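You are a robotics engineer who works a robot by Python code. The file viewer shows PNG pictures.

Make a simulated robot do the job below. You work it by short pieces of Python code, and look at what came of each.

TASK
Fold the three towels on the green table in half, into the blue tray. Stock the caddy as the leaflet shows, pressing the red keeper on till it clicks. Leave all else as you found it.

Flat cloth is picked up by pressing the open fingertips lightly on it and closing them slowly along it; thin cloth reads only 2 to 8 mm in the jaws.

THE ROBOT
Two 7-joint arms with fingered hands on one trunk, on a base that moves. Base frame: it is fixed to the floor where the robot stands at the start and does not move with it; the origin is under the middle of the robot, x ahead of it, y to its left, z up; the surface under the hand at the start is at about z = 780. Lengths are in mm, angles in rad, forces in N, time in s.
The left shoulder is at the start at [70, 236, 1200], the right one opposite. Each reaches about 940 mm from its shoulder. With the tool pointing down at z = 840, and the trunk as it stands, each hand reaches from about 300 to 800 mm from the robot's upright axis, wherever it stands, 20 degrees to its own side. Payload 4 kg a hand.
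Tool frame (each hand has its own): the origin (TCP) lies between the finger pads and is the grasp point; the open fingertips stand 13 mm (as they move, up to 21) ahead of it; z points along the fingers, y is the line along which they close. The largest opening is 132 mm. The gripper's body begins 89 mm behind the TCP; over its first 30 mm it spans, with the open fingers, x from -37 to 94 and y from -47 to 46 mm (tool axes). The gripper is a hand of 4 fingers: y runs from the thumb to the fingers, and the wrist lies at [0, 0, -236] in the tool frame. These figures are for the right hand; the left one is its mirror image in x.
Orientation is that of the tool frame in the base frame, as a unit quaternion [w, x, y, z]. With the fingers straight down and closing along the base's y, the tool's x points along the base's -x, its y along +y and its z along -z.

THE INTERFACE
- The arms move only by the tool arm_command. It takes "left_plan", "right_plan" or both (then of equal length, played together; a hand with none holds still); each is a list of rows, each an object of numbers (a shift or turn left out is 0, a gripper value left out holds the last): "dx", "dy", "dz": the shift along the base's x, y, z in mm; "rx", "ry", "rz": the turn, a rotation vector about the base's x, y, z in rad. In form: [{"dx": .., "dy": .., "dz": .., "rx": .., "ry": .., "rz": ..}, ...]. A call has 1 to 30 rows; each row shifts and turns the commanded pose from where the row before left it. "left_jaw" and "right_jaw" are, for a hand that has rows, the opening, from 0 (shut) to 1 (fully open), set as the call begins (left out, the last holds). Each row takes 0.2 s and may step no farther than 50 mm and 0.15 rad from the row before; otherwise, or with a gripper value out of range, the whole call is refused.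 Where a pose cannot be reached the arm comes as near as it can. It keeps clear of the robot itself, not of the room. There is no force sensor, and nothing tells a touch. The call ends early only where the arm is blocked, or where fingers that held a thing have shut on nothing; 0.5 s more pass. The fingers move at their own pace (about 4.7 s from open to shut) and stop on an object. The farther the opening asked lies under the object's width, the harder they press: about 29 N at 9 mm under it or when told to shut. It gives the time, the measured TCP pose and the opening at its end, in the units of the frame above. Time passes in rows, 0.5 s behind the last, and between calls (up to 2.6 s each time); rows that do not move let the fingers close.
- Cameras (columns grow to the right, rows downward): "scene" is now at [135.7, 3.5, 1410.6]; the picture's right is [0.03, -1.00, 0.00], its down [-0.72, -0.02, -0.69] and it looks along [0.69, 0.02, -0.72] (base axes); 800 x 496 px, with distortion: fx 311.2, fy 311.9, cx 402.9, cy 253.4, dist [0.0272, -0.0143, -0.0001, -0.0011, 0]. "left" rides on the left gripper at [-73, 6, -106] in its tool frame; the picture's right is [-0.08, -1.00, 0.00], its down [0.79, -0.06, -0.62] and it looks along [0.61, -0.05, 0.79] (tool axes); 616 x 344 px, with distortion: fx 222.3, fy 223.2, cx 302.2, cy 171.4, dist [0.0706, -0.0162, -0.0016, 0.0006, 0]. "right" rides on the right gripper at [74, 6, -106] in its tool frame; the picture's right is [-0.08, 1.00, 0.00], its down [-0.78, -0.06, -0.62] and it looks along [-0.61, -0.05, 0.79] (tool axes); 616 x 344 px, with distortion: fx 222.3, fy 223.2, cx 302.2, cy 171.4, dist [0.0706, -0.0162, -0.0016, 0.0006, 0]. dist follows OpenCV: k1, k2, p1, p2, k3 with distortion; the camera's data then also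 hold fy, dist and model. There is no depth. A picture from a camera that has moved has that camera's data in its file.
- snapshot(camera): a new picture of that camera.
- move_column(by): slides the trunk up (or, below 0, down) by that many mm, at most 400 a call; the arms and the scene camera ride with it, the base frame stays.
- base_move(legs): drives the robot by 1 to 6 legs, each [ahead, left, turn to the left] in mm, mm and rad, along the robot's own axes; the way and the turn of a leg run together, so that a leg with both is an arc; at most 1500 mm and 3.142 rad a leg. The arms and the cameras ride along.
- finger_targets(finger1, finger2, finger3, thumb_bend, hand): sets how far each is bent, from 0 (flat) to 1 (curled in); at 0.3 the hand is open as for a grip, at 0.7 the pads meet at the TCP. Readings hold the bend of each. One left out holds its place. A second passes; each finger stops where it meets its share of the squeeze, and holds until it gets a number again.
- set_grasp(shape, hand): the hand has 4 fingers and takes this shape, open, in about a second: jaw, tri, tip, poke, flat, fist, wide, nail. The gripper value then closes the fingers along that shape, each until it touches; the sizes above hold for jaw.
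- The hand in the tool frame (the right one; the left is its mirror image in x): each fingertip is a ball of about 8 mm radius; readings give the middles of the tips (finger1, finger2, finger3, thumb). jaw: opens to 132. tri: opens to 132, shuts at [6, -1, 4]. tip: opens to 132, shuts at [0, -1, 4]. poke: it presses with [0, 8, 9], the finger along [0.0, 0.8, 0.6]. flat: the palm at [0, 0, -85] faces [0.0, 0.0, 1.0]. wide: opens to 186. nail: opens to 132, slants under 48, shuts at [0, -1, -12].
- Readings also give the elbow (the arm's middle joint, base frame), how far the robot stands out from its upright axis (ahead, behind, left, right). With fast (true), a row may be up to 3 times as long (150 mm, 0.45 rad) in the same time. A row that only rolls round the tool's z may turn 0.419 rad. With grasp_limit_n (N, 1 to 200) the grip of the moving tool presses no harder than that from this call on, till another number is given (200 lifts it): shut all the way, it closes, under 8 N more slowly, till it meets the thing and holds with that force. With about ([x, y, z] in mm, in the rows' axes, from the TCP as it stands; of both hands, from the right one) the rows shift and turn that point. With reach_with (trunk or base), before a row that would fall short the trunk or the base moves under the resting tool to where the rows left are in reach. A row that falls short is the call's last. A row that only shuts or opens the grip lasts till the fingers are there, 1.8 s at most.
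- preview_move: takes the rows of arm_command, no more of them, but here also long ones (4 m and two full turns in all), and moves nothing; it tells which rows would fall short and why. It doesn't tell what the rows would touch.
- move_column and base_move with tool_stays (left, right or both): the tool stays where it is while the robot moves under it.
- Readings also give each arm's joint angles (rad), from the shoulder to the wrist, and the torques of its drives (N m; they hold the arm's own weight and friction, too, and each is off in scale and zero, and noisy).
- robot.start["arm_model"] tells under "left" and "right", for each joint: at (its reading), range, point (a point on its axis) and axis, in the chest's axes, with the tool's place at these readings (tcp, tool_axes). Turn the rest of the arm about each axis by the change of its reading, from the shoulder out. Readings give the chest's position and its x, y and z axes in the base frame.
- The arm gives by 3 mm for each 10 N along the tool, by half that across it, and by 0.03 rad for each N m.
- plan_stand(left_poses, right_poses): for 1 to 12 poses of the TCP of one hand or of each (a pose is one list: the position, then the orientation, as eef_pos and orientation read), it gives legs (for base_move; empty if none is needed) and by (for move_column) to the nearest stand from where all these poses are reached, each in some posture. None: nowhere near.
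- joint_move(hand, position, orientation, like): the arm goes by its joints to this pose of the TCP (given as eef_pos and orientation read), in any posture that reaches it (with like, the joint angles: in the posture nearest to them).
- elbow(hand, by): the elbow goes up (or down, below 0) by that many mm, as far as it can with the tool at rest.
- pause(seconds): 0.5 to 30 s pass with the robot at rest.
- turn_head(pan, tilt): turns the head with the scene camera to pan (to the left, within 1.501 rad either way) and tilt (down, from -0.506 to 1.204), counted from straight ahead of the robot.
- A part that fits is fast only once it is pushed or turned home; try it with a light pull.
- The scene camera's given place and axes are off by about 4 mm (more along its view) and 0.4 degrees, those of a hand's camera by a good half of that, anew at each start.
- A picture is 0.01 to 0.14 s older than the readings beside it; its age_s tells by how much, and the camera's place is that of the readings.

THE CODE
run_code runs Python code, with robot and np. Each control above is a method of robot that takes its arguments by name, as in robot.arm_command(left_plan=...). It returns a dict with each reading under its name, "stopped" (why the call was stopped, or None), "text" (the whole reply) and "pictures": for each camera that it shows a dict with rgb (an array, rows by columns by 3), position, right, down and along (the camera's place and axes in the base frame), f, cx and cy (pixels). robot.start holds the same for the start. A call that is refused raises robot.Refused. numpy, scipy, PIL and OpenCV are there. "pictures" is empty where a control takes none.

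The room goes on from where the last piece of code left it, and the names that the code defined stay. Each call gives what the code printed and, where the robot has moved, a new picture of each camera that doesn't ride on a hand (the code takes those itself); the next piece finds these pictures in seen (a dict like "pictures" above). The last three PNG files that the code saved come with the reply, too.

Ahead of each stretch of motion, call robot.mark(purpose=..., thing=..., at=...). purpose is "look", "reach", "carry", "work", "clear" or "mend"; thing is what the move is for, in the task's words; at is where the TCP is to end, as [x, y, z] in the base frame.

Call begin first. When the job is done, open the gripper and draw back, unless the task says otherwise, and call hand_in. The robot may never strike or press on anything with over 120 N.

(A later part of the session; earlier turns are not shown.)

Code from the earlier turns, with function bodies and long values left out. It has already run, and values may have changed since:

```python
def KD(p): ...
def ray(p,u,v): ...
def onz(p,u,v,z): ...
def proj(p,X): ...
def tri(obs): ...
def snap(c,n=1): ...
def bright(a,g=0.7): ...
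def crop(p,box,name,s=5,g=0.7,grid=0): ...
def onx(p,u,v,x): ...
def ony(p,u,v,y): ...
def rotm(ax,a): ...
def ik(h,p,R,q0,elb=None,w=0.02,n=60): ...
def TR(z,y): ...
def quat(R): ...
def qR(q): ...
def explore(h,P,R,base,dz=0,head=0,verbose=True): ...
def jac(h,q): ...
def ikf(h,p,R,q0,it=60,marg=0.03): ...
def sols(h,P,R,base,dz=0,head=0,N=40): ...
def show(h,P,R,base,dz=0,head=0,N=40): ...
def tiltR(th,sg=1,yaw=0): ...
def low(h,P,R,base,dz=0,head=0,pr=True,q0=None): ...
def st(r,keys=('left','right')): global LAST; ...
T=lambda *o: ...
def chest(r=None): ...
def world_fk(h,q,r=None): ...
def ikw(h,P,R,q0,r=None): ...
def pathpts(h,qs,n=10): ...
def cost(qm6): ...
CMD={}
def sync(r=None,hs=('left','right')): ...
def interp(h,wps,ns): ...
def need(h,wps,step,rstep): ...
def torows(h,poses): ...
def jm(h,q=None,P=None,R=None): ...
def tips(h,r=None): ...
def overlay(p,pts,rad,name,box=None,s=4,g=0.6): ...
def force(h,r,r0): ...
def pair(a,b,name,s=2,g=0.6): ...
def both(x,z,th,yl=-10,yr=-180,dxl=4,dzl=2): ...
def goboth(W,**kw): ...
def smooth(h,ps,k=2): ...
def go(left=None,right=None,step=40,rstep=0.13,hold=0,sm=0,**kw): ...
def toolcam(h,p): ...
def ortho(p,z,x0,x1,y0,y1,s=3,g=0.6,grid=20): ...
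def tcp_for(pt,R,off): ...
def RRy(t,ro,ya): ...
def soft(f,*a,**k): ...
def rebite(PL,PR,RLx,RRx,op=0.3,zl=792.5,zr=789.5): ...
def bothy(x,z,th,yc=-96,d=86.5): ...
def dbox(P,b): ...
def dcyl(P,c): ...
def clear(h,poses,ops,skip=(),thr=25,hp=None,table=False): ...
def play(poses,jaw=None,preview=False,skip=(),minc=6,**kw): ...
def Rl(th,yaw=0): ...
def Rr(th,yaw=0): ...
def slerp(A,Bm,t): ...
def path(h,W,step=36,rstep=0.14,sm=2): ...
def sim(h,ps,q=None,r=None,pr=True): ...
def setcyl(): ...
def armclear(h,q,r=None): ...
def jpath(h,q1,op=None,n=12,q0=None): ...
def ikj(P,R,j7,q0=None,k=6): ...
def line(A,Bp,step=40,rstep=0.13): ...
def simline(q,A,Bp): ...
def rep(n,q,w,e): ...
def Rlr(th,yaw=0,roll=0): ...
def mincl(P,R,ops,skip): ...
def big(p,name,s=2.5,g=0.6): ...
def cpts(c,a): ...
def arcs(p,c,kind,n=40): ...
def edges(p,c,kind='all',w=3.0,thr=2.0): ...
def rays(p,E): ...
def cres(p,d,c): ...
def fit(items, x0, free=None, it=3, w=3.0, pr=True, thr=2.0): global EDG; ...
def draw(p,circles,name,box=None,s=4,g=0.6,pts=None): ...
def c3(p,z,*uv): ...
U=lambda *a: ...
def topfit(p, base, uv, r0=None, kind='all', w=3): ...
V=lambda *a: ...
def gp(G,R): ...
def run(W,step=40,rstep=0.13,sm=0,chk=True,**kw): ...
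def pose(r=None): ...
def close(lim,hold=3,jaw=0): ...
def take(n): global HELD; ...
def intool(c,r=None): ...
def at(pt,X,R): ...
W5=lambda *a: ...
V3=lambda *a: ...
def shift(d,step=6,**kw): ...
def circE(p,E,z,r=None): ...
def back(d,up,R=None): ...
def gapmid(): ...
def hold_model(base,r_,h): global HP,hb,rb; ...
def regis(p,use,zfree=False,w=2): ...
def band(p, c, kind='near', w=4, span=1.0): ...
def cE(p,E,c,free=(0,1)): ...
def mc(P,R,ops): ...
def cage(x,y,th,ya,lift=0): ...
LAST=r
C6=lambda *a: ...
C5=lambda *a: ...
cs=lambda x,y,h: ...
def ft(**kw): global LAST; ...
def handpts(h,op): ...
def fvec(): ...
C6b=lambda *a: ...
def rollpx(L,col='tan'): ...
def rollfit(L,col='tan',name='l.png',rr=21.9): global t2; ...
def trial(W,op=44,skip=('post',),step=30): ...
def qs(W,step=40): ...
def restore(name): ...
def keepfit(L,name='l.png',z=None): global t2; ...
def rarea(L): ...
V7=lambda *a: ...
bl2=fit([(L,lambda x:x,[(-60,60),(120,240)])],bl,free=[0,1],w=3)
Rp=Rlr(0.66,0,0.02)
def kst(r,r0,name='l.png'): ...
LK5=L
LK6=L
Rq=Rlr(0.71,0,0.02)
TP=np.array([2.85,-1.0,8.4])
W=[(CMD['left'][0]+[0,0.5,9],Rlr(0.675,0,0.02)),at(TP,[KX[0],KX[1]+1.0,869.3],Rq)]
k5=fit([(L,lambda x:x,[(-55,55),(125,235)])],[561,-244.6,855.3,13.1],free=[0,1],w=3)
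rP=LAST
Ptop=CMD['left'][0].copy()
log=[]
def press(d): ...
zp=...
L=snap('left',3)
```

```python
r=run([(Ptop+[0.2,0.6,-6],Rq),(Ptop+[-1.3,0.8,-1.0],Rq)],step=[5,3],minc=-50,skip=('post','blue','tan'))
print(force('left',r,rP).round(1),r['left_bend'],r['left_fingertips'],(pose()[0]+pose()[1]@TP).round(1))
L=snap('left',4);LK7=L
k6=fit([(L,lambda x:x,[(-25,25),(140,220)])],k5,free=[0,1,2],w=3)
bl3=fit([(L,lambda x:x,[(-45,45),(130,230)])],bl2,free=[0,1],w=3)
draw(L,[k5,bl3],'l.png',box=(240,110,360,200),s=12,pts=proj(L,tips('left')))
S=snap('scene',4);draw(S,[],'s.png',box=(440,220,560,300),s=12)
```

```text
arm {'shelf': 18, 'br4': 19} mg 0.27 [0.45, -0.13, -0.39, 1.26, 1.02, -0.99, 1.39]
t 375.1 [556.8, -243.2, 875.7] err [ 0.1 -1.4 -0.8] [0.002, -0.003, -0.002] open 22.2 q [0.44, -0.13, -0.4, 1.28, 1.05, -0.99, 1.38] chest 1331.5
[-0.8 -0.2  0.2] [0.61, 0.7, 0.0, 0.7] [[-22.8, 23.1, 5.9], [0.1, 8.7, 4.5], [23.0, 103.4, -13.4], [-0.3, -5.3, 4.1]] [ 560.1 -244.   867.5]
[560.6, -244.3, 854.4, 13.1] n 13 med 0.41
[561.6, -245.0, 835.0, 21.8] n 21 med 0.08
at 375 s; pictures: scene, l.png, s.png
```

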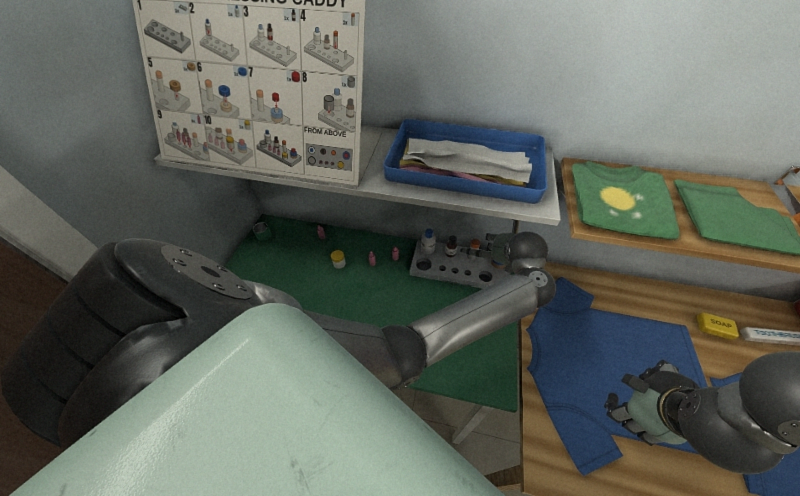

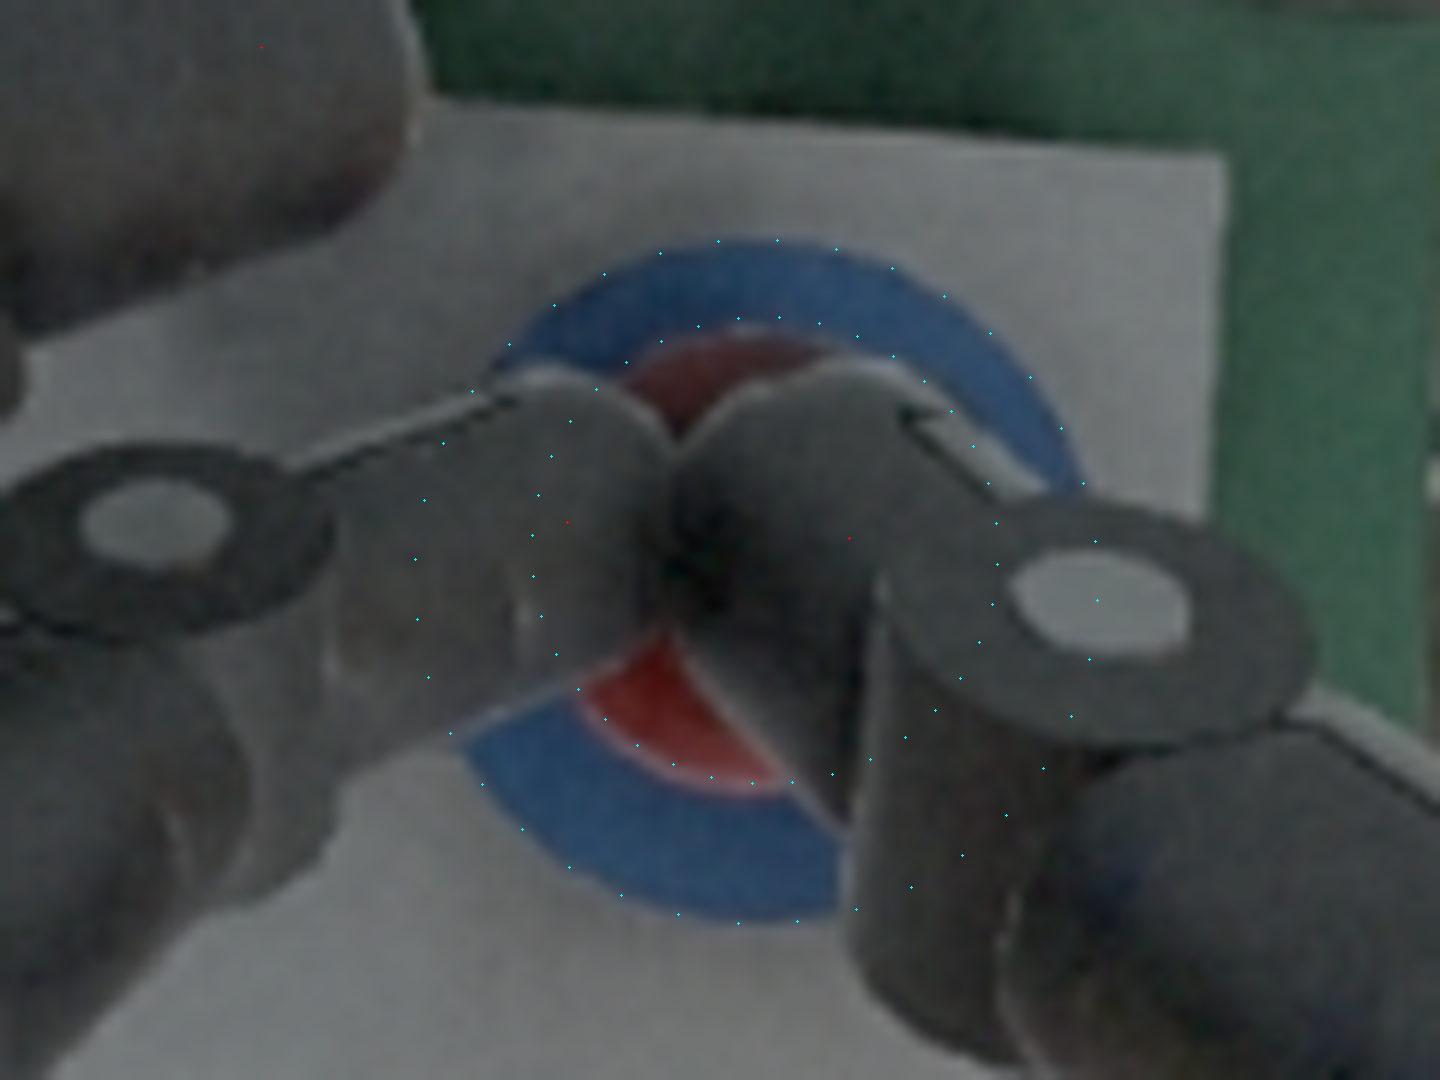

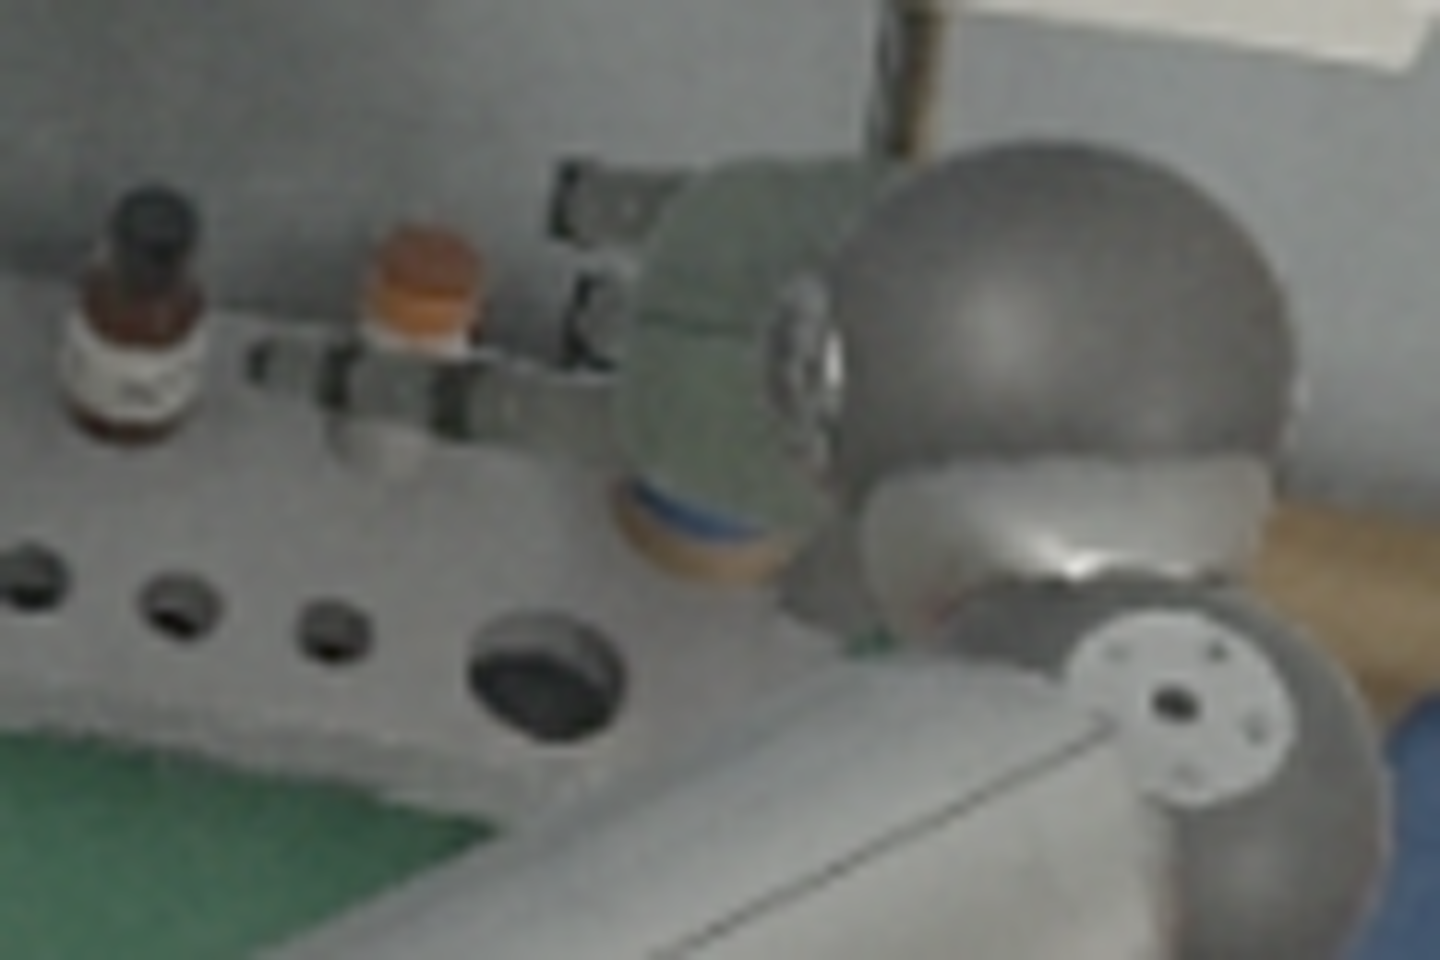

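```python
def press(d,step=3.1):
    o=max(0,d-2.0)
    r=run([(Ptop+[-1.3,-0.7+0.3*o,-d],Rq)],step=step,minc=-50,skip=('post','blue','tan'))
    tz=tips('left')[[1,3]]
    print('  d',d,'tcp z',r['left_eef_pos'][2],'tips',tz.round(1).tolist(),'F',force('left',r,rP).round(1),r['left_bend']);log.append((d,r));return r
r=run([(Ptop+[-1.3,-0.7,-1.5],Rq),(Ptop+[-1.3,-0.7+3.6,-14],Rq)],step=3.3,minc=-50,skip=('post','blue','tan'));print(tips('left')[[1,3]].round(1).tolist(),force('left',r,rP).round(1))
zp=r['left_eef_pos'][2]
r=press(19)
L=snap('left',3);draw(L,[k5,bl3],'l.png',box=(240,110,360,200),s=12,pts=proj(L,tips('left')))
```

```text
arm {'shelf': 19, 'shelf2': 24, 'br4': 19} mg 0.27 [0.43, -0.13, -0.37, 1.25, 1.0, -0.96, 1.42]
t 376.6 [557.0, -245.1, 873.6] err [ 0.3 -5.4 10.1] [-0.01, -0.018, -0.005] open 23.4 q [0.43, -0.13, -0.38, 1.28, 1.01, -0.96, 1.4] chest 1331.7
[[560.3, -237.0, 869.7], [558.4, -253.4, 872.2]] [ 4.8 -6.  13.9]
  clearance left {'tube': (13.2, 5, [-23.0, 41.0, -15.0])}
t 377.4 [556.4, -246.0, 874.0] err [-0.3 -7.8 15.5] [-0.015, -0.025, -0.007] open 22.6 q [0.42, -0.14, -0.38, 1.28, 1.0, -0.95, 1.41] chest 1331.5
  d 19 tcp z 874.0 tips [[559.9, -237.0, 870.0], [558.2, -252.8, 872.1]] F [ 4.2 -7.2 22.1] [0.61, 0.7, 0.0, 0.7]
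at 377 s; pictures: scene, l.png
```

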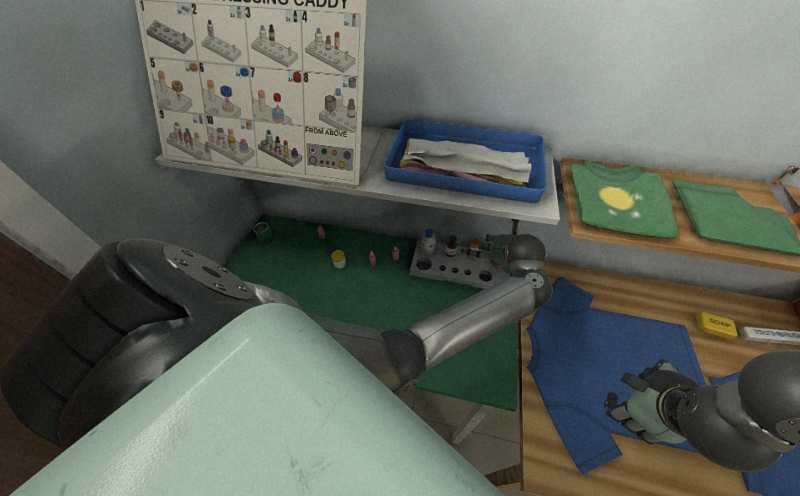

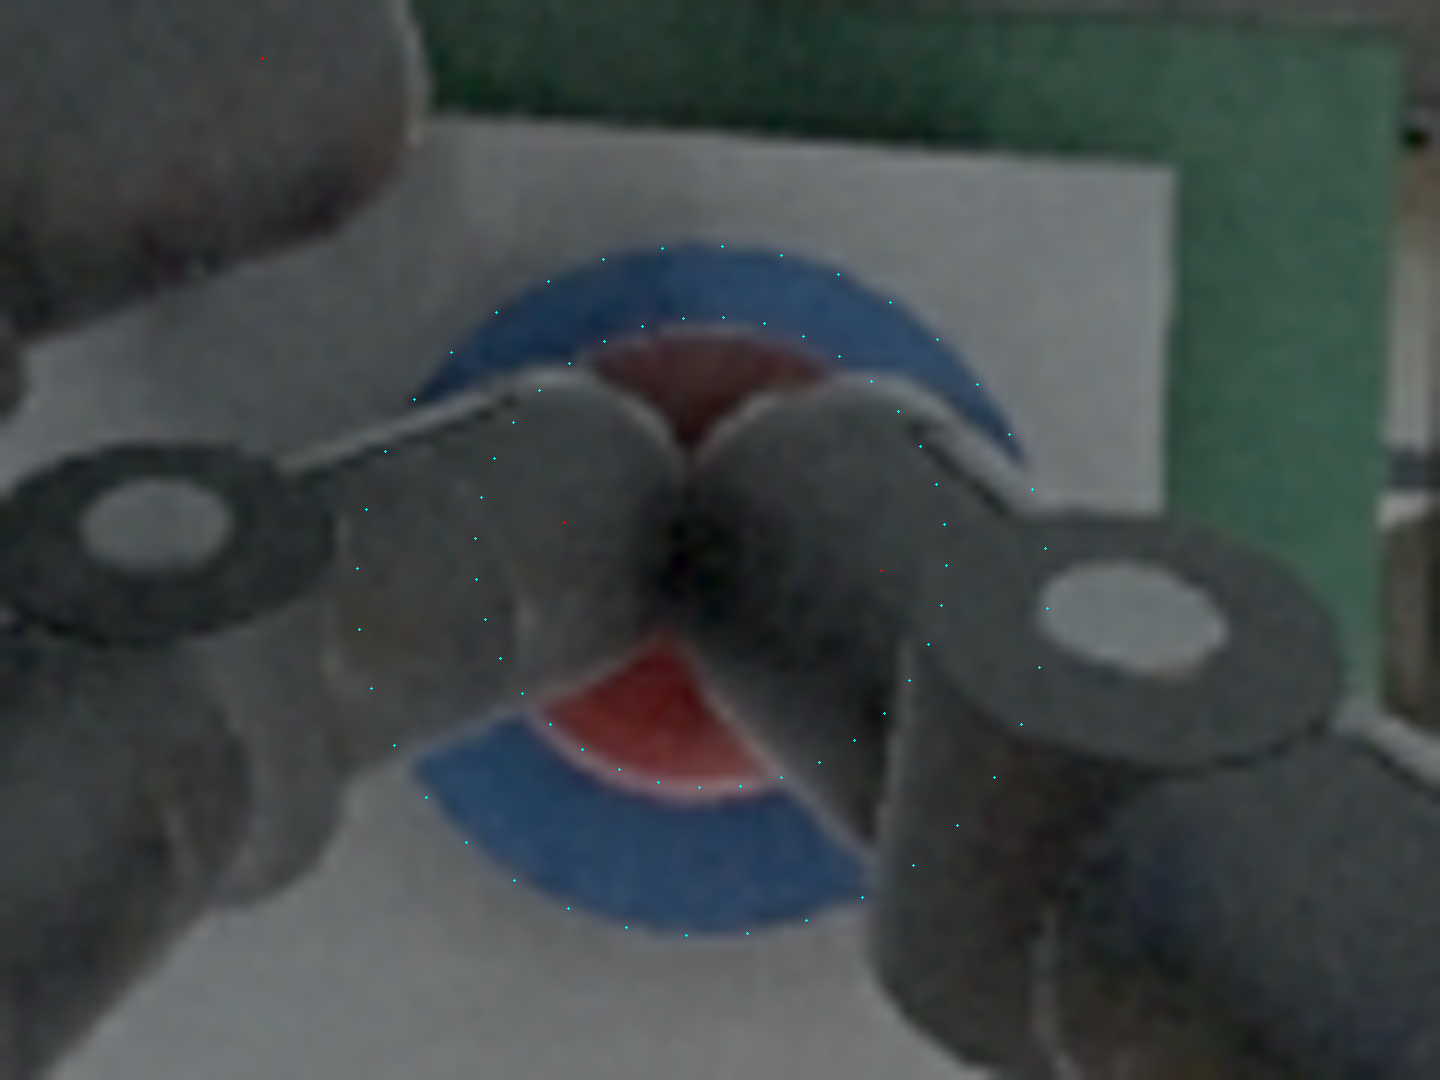

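```python
def press(d,step=3.1):
    o=d-19
    r=run([(Ptop+[-0.5+0.1*o,3.4+0.1*o,-d],Rq)],step=step,minc=-50,skip=('post','blue','tan'))
    tz=tips('left')[[1,3]]
    print('  d',d,'tcp z',r['left_eef_pos'][2],'tips',tz.round(1).tolist(),'F',force('left',r,rP).round(1),r['left_bend']);log.append((d,r));return r
zp=LAST['left_eef_pos'][2]
for d in (24,29):
    r=press(d)
    if zp-r['left_eef_pos'][2]>1.8:break
    zp=r['left_eef_pos'][2]
L=snap('left',3);draw(L,[k5,bl3],'l.png',box=(240,110,360,200),s=12,pts=proj(L,tips('left')))
```

```text
clearance left {'tube': (10.6, 5, [-23.0, 41.0, -15.0])}
t 378.3 [557.1, -247.2, 873.2] err [-0.9 -8.5 19.7] [-0.018, -0.028, -0.006] open 21.8 q [0.42, -0.14, -0.37, 1.27, 0.98, -0.94, 1.42] chest 1331.9
  d 24 tcp z 873.2 tips [[560.6, -238.2, 869.2], [558.3, -253.2, 872.1]] F [ 1.9 -7.3 28.6] [0.61, 0.7, 0.0, 0.71]
  clearance left {'tube': (8.2, 5, [-23.0, 41.0, -15.0])}
t 379.2 [557.6, -247.1, 872.7] err [-0.9 -8.9 24.2] [-0.02, -0.033, -0.007] open 22.2 q [0.42, -0.14, -0.36, 1.26, 0.97, -0.93, 1.43] chest 1331.7
  d 29 tcp z 872.7 tips [[560.0, -239.1, 869.4], [558.8, -253.1, 871.7]] F [ 3.4 -7.6 33.8] [0.61, 0.7, 0.0, 0.72]
at 379 s; pictures: scene, l.png
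```

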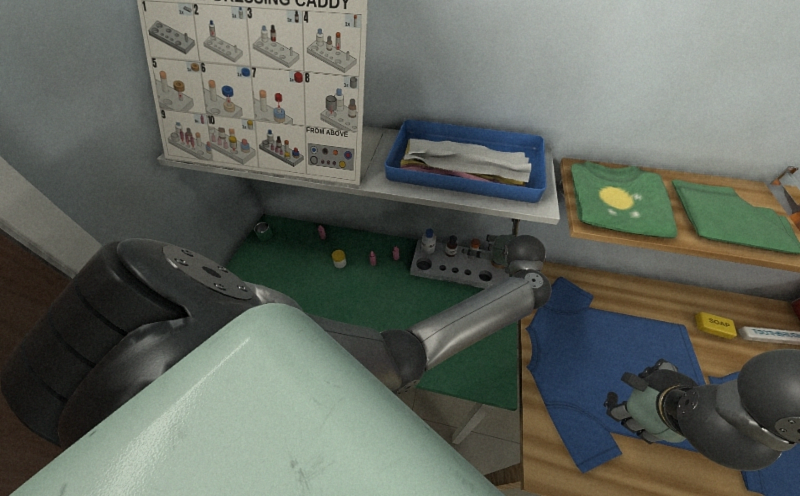

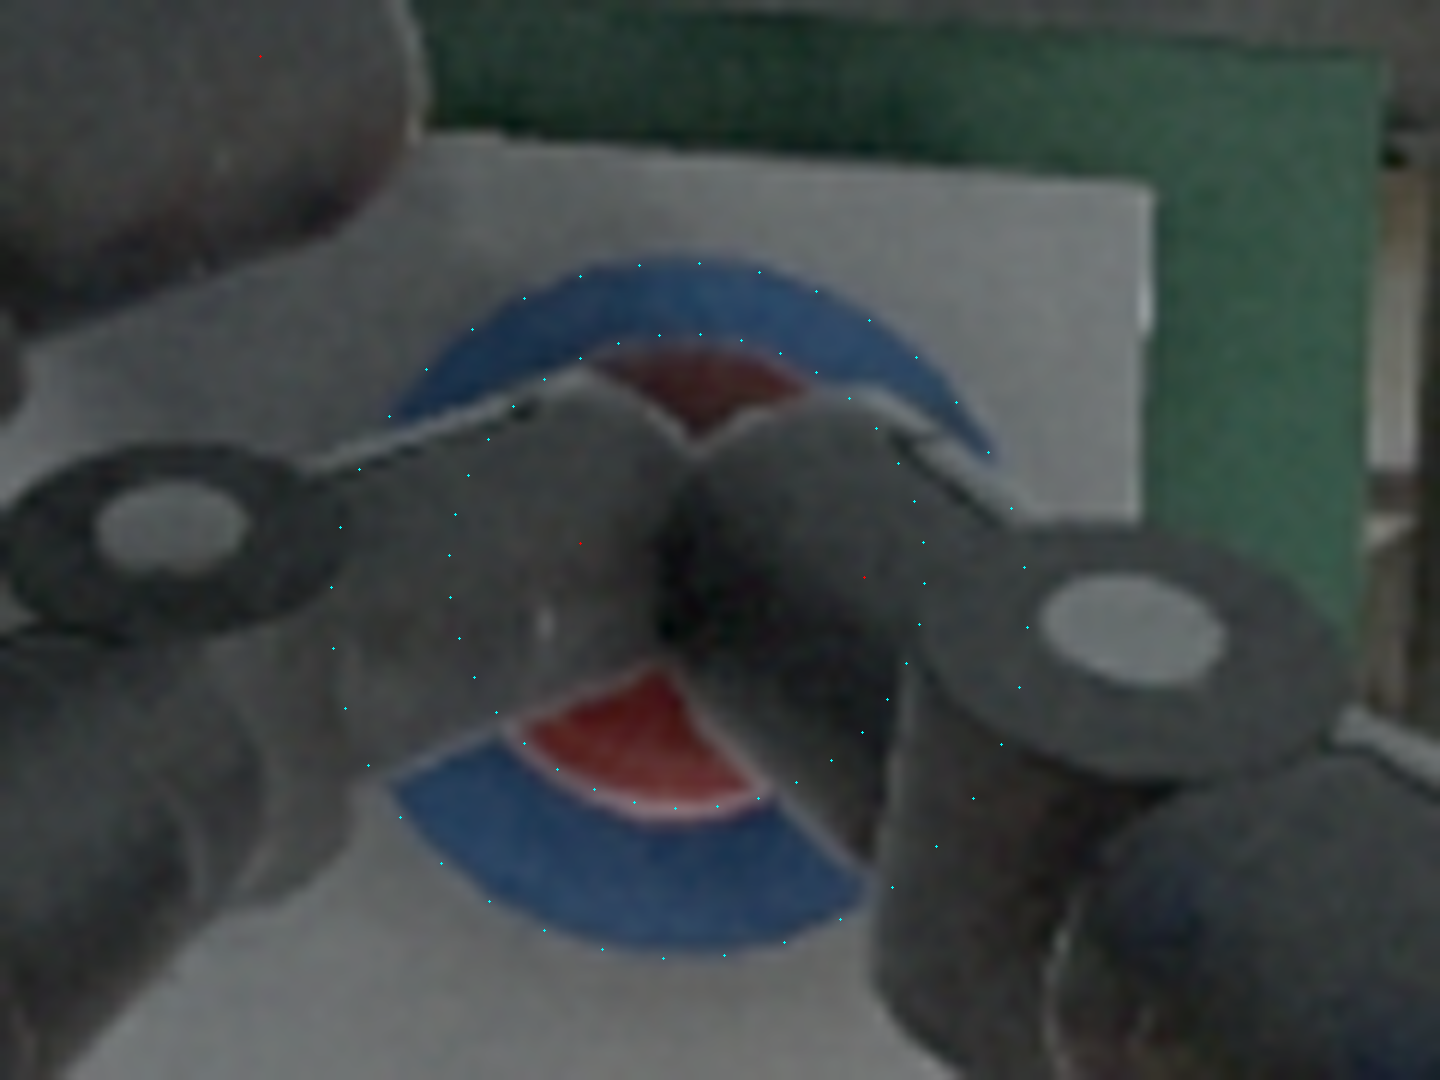

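```python
zp=LAST['left_eef_pos'][2]
def press(d,step=3.1):
    o=d-29
    r=run([(Ptop+[0.3+0.05*o,4.6+0.2*o,-d],Rq)],step=step,minc=-50,skip=('post','blue','tan'))
    tz=tips('left')[[1,3]]
    print('  d',d,'tcp z',r['left_eef_pos'][2],'tips',tz.round(1).tolist(),'F',force('left',r,rP).round(1),r['left_bend']);log.append((d,r));return r
try:
  for d in (35,41):
    r=press(d)
    if zp-r['left_eef_pos'][2]>2.0:break
    zp=r['left_eef_pos'][2]
except RuntimeError as e: print('stopped',e,LAST['text'][:600])
L=snap('left',3);draw(L,[k5,bl3],'l.png',box=(240,110,360,200),s=12,pts=proj(L,tips('left')))
```

```text
clearance left {'tube': (6.0, 5, [-23.0, 43.0, -26.0])}
t 379.8 [557.8, -246.4, 872.7] err [-0.8 -9.6 30.2] [-0.024, -0.042, -0.008] open 22.6 q [0.42, -0.14, -0.36, 1.26, 0.96, -0.92, 1.44] chest 1331.8
  d 35 tcp z 872.7 tips [[561.1, -239.8, 869.2], [559.4, -252.4, 871.4]] F [ 3.3 -7.4 42.9] [0.61, 0.71, 0.0, 0.71]
  clearance left {'tube': (3.3, 5, [-23.0, 43.0, -26.0])}
t 380.7 [558.0, -246.1, 872.3] err [ -0.9 -10.5  35.8] [-0.027, -0.05, -0.01] open 22.6 q [0.41, -0.14, -0.35, 1.26, 0.95, -0.91, 1.44] chest 1331.8
  d 41 tcp z 872.3 tips [[561.3, -239.6, 868.8], [558.3, -253.7, 871.3]] F [ 5.6 -9.9 49.6] [0.61, 0.71, 0.0, 0.71]
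at 381 s; pictures: scene, l.png
```

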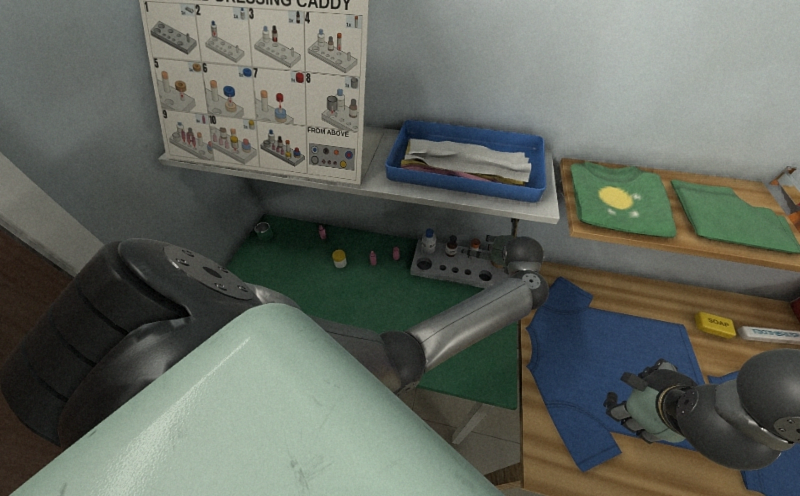

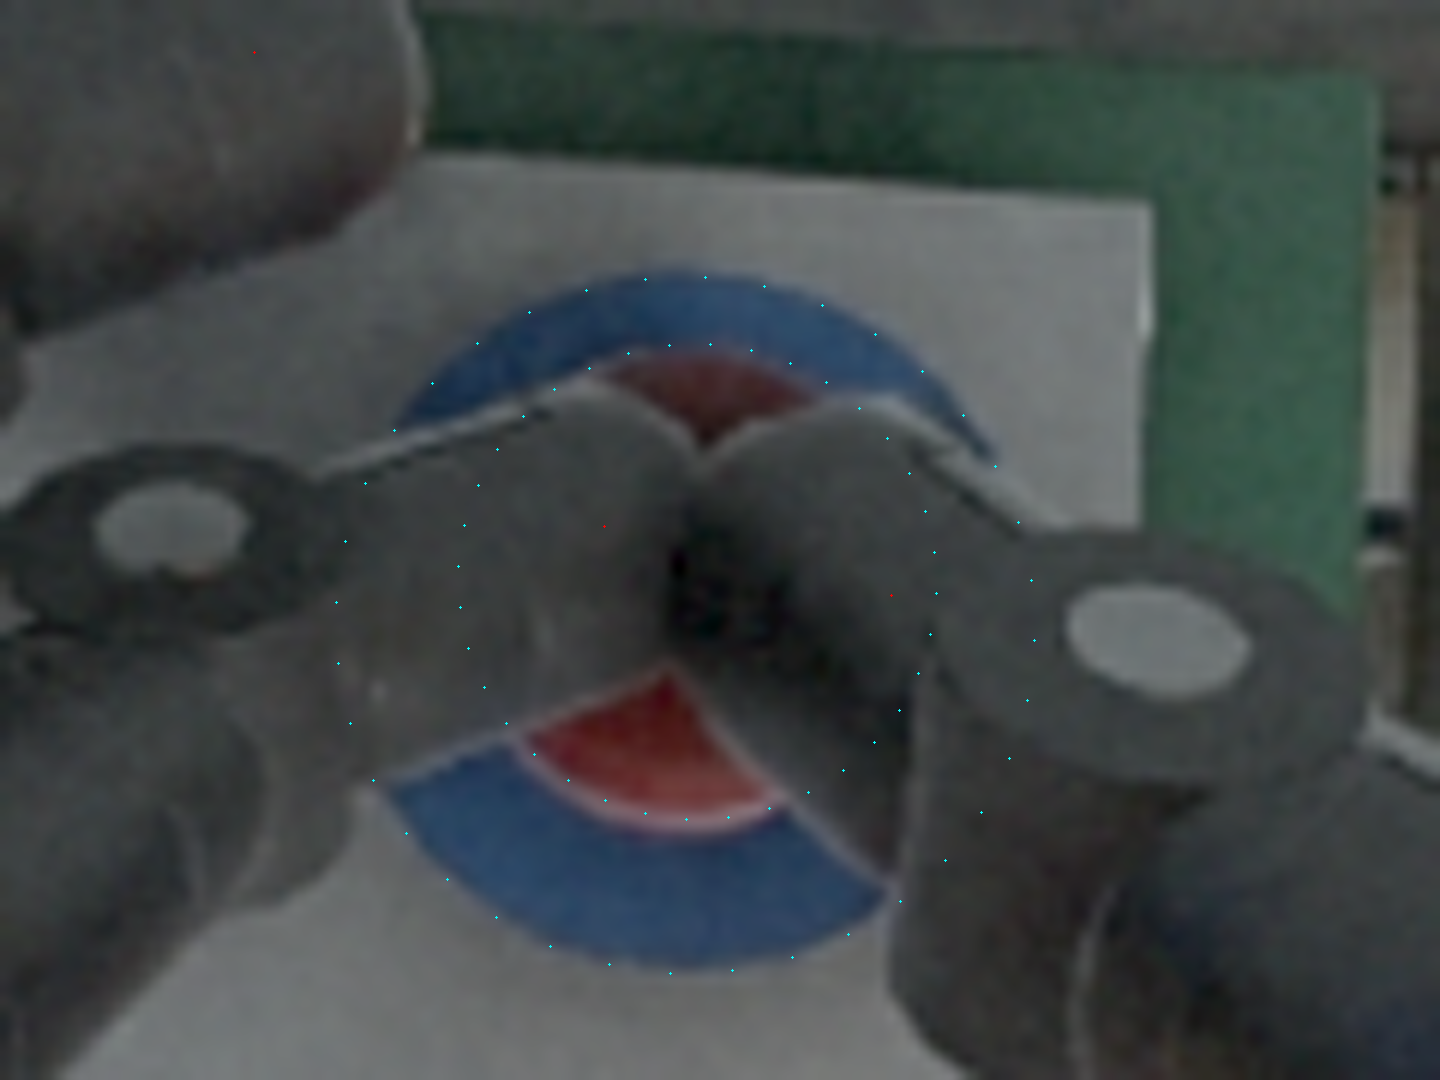

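```python
r=run([(Ptop+[0,3.4,-20],Rq),(Ptop+[-1.2,0.2,-6],Rq),(Ptop+[-1.0,-0.3,0],Rq)],step=[7,7,6],minc=-50,skip=('post','blue','tan'))
r=ft(finger2=0.59,thumb_bend=0.585)
L=snap('left',4);LK8=L
k7=fit([(L,lambda x:x,'all')],k5,free=[0,1,2],w=3)
bl3=fit([(L,lambda x:x,[(-45,45),(130,230)])],bl2,free=[0,1,2],w=3)
draw(L,[k7,bl3],'l.png',box=(240,110,360,200),s=12,pts=proj(L,tips('left')))
for p_ in (LK5,LK6):
    fit([(p_,lambda x:x,'all')],k5,free=[0,1,2],w=3);fit([(p_,lambda x:x,[(-45,45),(130,230)])],bl2,free=[0,1,2],w=3)
```

```text
arm {'br4': 18, 'shelf': 17, 'shelf2': 24} mg 0.25 [0.46, -0.14, -0.36, 1.23, 1.0, -0.98, 1.4]
  clearance left {'tube': (3.8, 0, [-23.0, 43.0, -26.0])}
t 383.1 [557.1, -244.4, 878.0] err [ 0.1 -1.5  0.5] [0.002, -0.003, -0.002] open 24.2 q [0.44, -0.13, -0.4, 1.28, 1.06, -1.0, 1.37] chest 1331.6
t 384.3 open 42.1 [0.61, 0.6, 0.0, 0.58] [[-22.8, 23.1, 5.9], [0.1, 23.8, 6.4], [23.0, 103.4, -13.4], [0.5, -28.9, 4.3]] None
[560.8, -244.0, 855.4, 13.1] n 40 med 0.10
[561.8, -244.9, 834.8, 21.8] n 21 med 0.05
[561.1, -244.6, 854.8, 13.1] n 40 med 0.07
[561.6, -245.0, 834.8, 21.8] n 21 med 0.04
[560.9, -244.7, 855.3, 13.1] n 40 med 0.04
[561.5, -245.1, 834.7, 21.8] n 21 med 0.05
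at 384 s; pictures: scene, l.png
```

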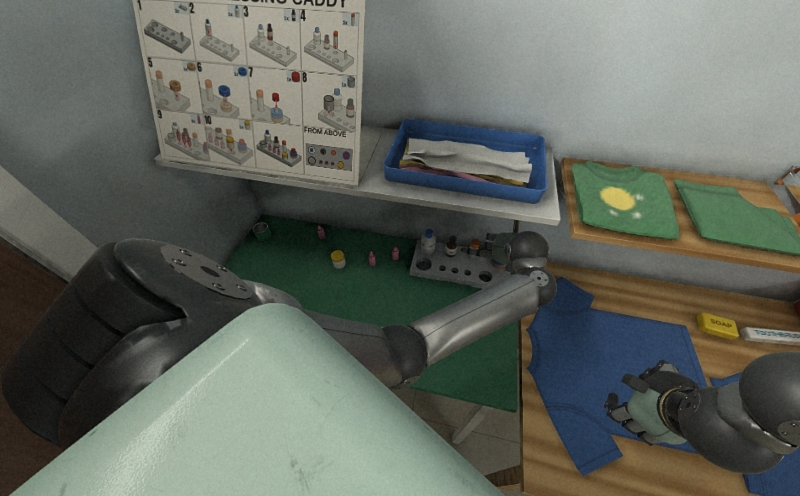

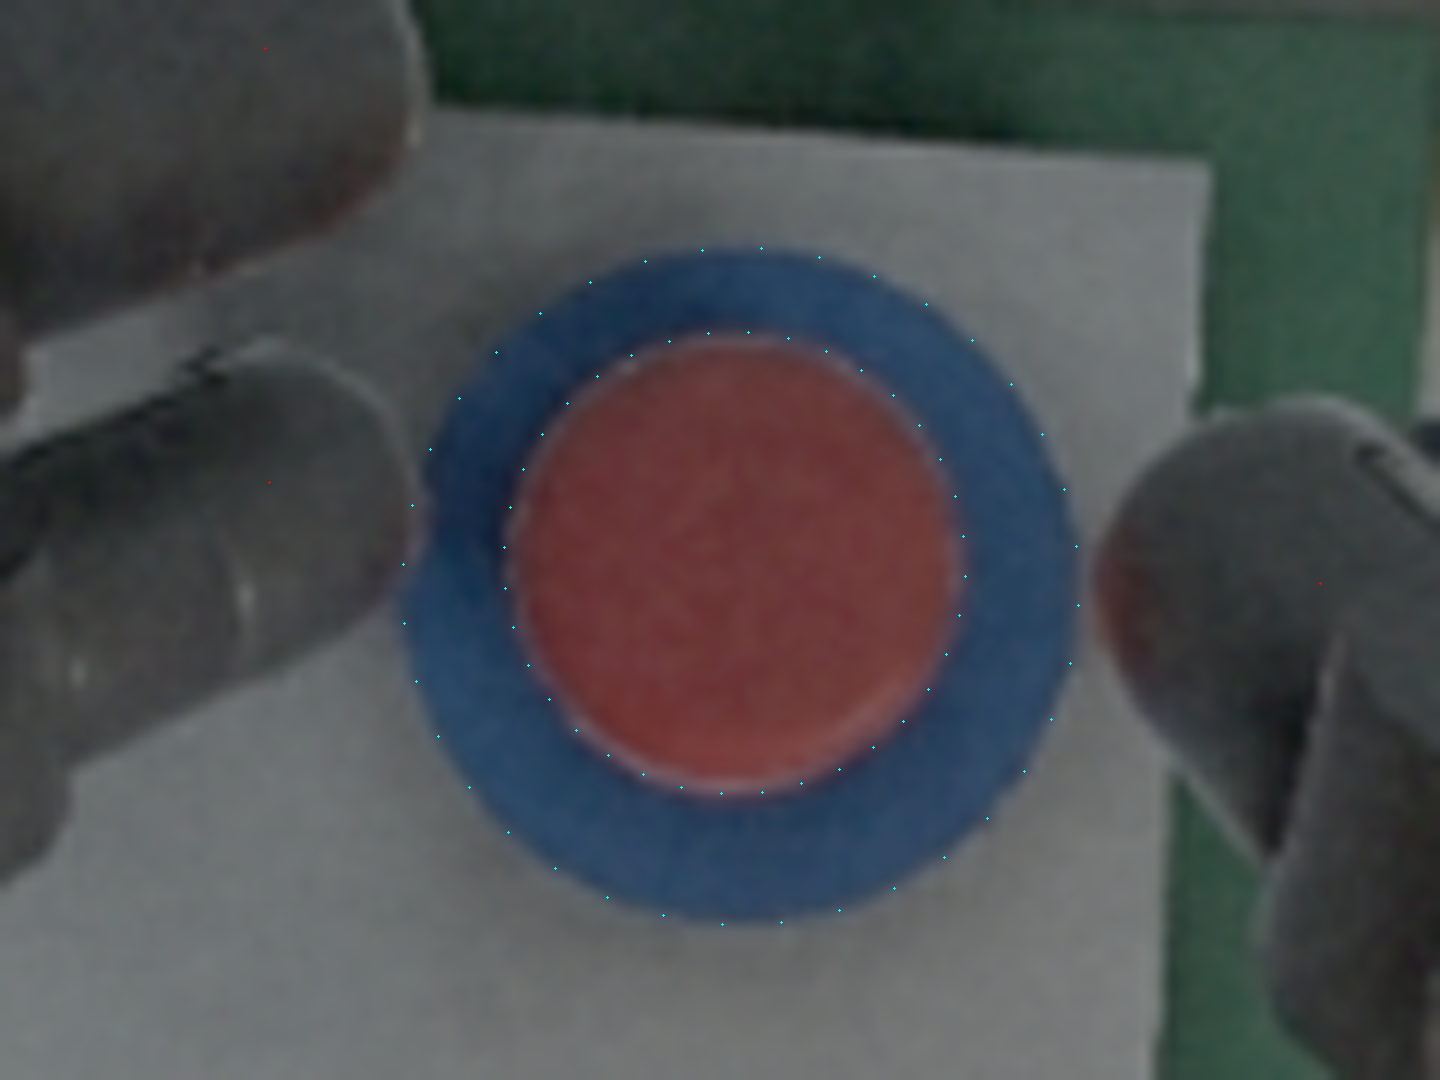

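```python
Pg,_=at(TP,[561.0,-244.2+1.4,848.8],Rp);print(Pg)
r=run([(Pg,Rp)],step=7,minc=-5,skip=('post','blue','tan'),grasp_limit_n=5)
L=snap('left',2);keepfit(L,'l0.png')
r=ft(finger2=0.68,thumb_bend=0.645)
r=run([(Pg,Rp)],hold=1,minc=-5,skip=('post','blue','tan'));rG=r
print(r['left_bend'],r['left_fingertips'])
L=snap('left',3);keepfit(L);LK9=L
```

```text
[ 558.1 -242.   857.2]
  arm {'shelf': 22, 'br4': 19} mg 0.26 [0.45, -0.14, -0.35, 1.21, 0.98, -1.0, 1.42]
  clearance left {'tube': (13.7, 8, [0.0, 44.0, -15.0])}
t 385.2 [558.3, -243.1, 856.8] err [ 0.2 -1.1 -0.4] [0.005, -0.004, 0.0] open 42.1 q [0.45, -0.14, -0.36, 1.22, 1.0, -1.0, 1.4] chest 1331.6
[560.9, -244.2, 853.9, 13.1] n 40 med 0.05
intool [-0.3 -1.2  3.9] px [303.1 154.1] gapmid [ 561.2 -242.2  853.1]
t 386.5 open 35.9 [0.61, 0.62, 0.0, 0.63] [[-22.8, 23.1, 5.9], [0.4, 20.9, 6.0], [23.0, 103.4, -13.4], [0.2, -22.5, 3.7]] None
  arm {'br4': 21} mg 0.26 [0.45, -0.15, -0.34, 1.21, 0.98, -1.0, 1.41]
t 387.2 [557.7, -244.7, 857.1] err [-0.4 -2.7 -0.1] [0.004, -0.004, -0.002] open 34.7 q [0.45, -0.14, -0.36, 1.22, 1.0, -1.0, 1.4] chest 1331.6
[0.61, 0.63, 0.0, 0.64] [[-22.8, 23.1, 5.9], [-0.3, 19.0, 7.4], [23.0, 103.4, -13.4], [0.6, -20.6, 4.0]]
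[560.9, -244.0, 854.0, 13.1] n 40 med 0.11
intool [-0.6  0.7  4.4] px [300.1 153.1] gapmid [ 560.6 -243.8  853.4]
at 387 s; pictures: scene, l0.png, l.png
```

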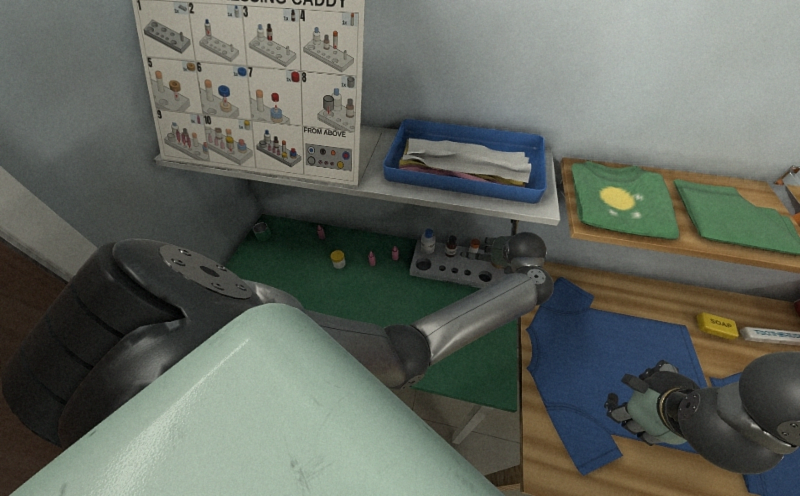

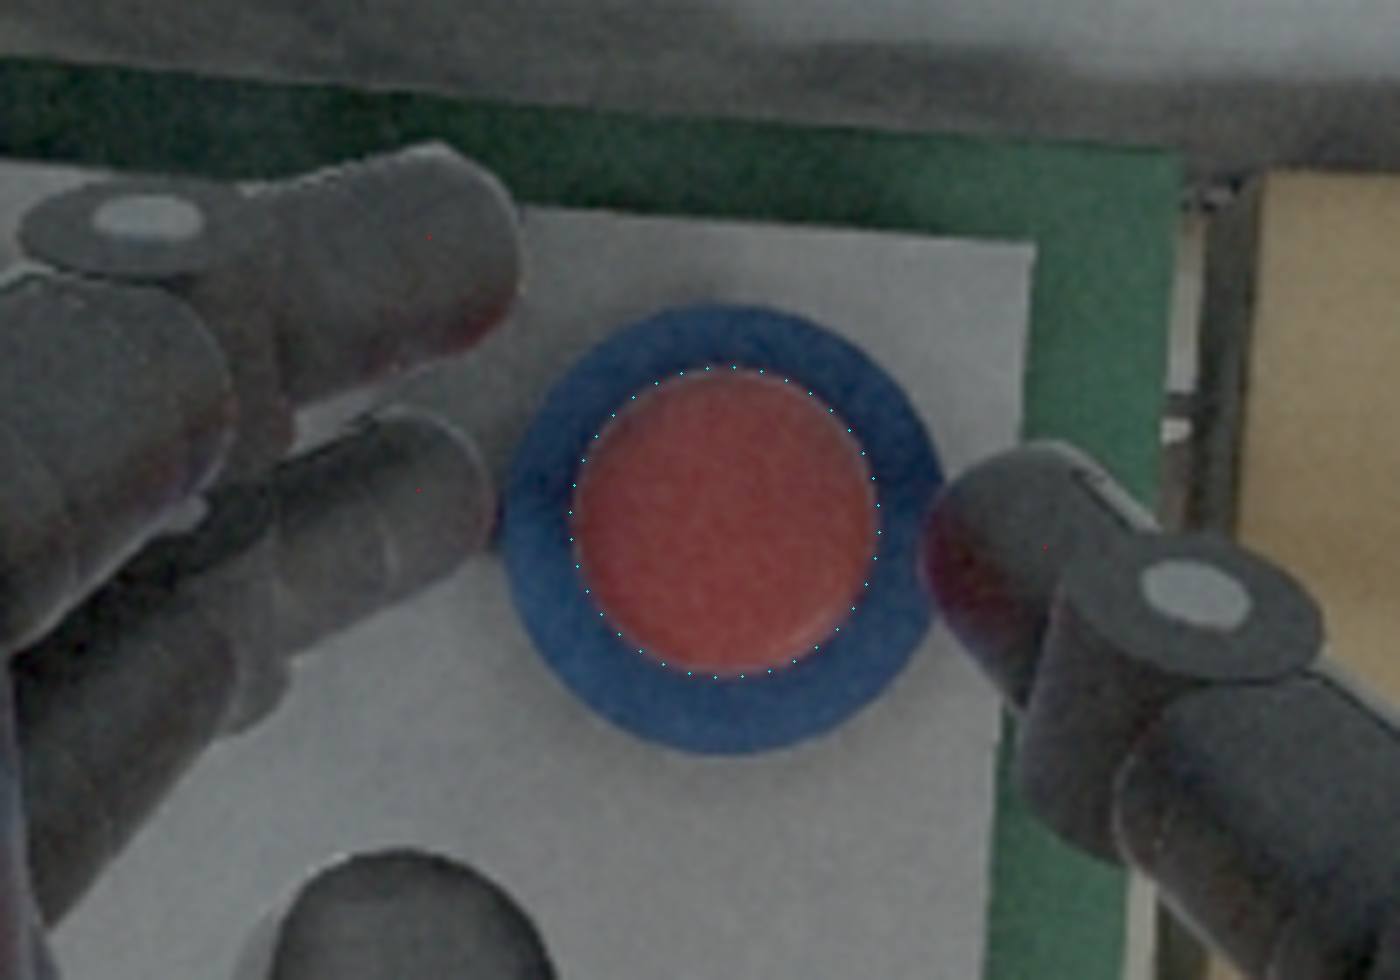

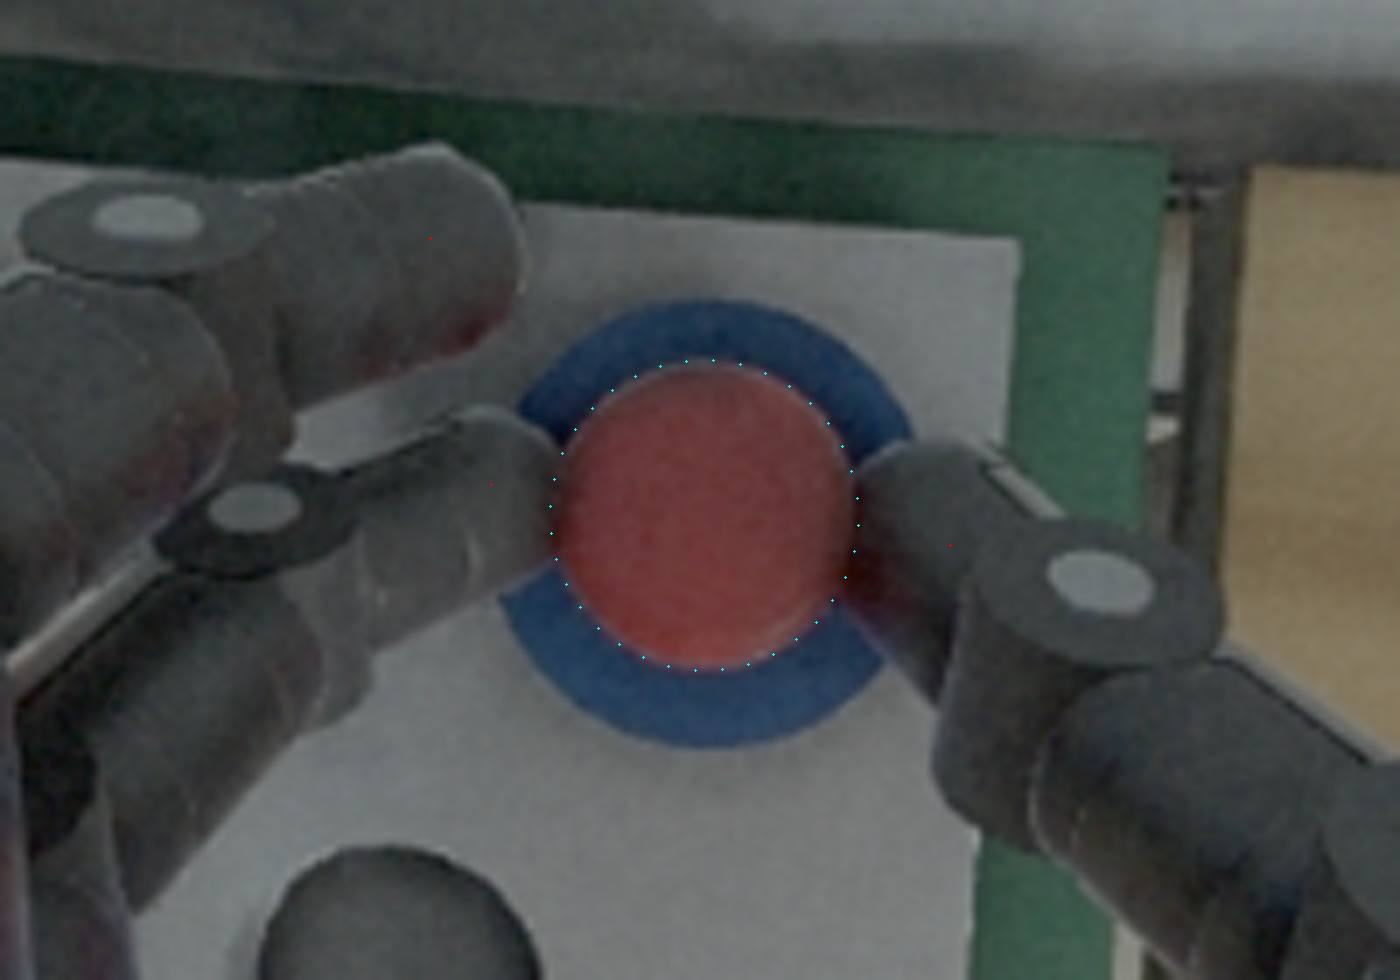

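```python
r=run([(Pg+[0,-0.6,5.5],Rp)],step=2,minc=-5,skip=('post','blue','tan'))
L=kst(r,rG);LK10=L
bl4=fit([(L,lambda x:x,[(-45,45),(130,230)])],bl2,free=[0,1,2],w=3)
```

```text
arm {'br4': 17} mg 0.26 [0.46, -0.14, -0.35, 1.22, 1.0, -1.01, 1.4]
t 388.1 [557.5, -245.0, 860.2] err [-0.6 -2.4 -2.5] [0.004, -0.002, -0.002] open 34.3 q [0.46, -0.14, -0.36, 1.22, 1.01, -1.01, 1.39] chest 1331.5
[560.8, -244.1, 854.0, 13.1] n 39 med 0.11
intool [1.3 0.8 6.9] px [299.9 153.6] gapmid [ 560.4 -244.1  856.5]
F [-1.3  0.  -3.2] [0.61, 0.63, 0.0, 0.64] [-0.3, 19.0, 7.4] [0.6, -20.6, 4.0]
[561.5, -244.8, 834.5, 21.8] n 21 med 0.04
at 388 s; pictures: scene, l.png
```

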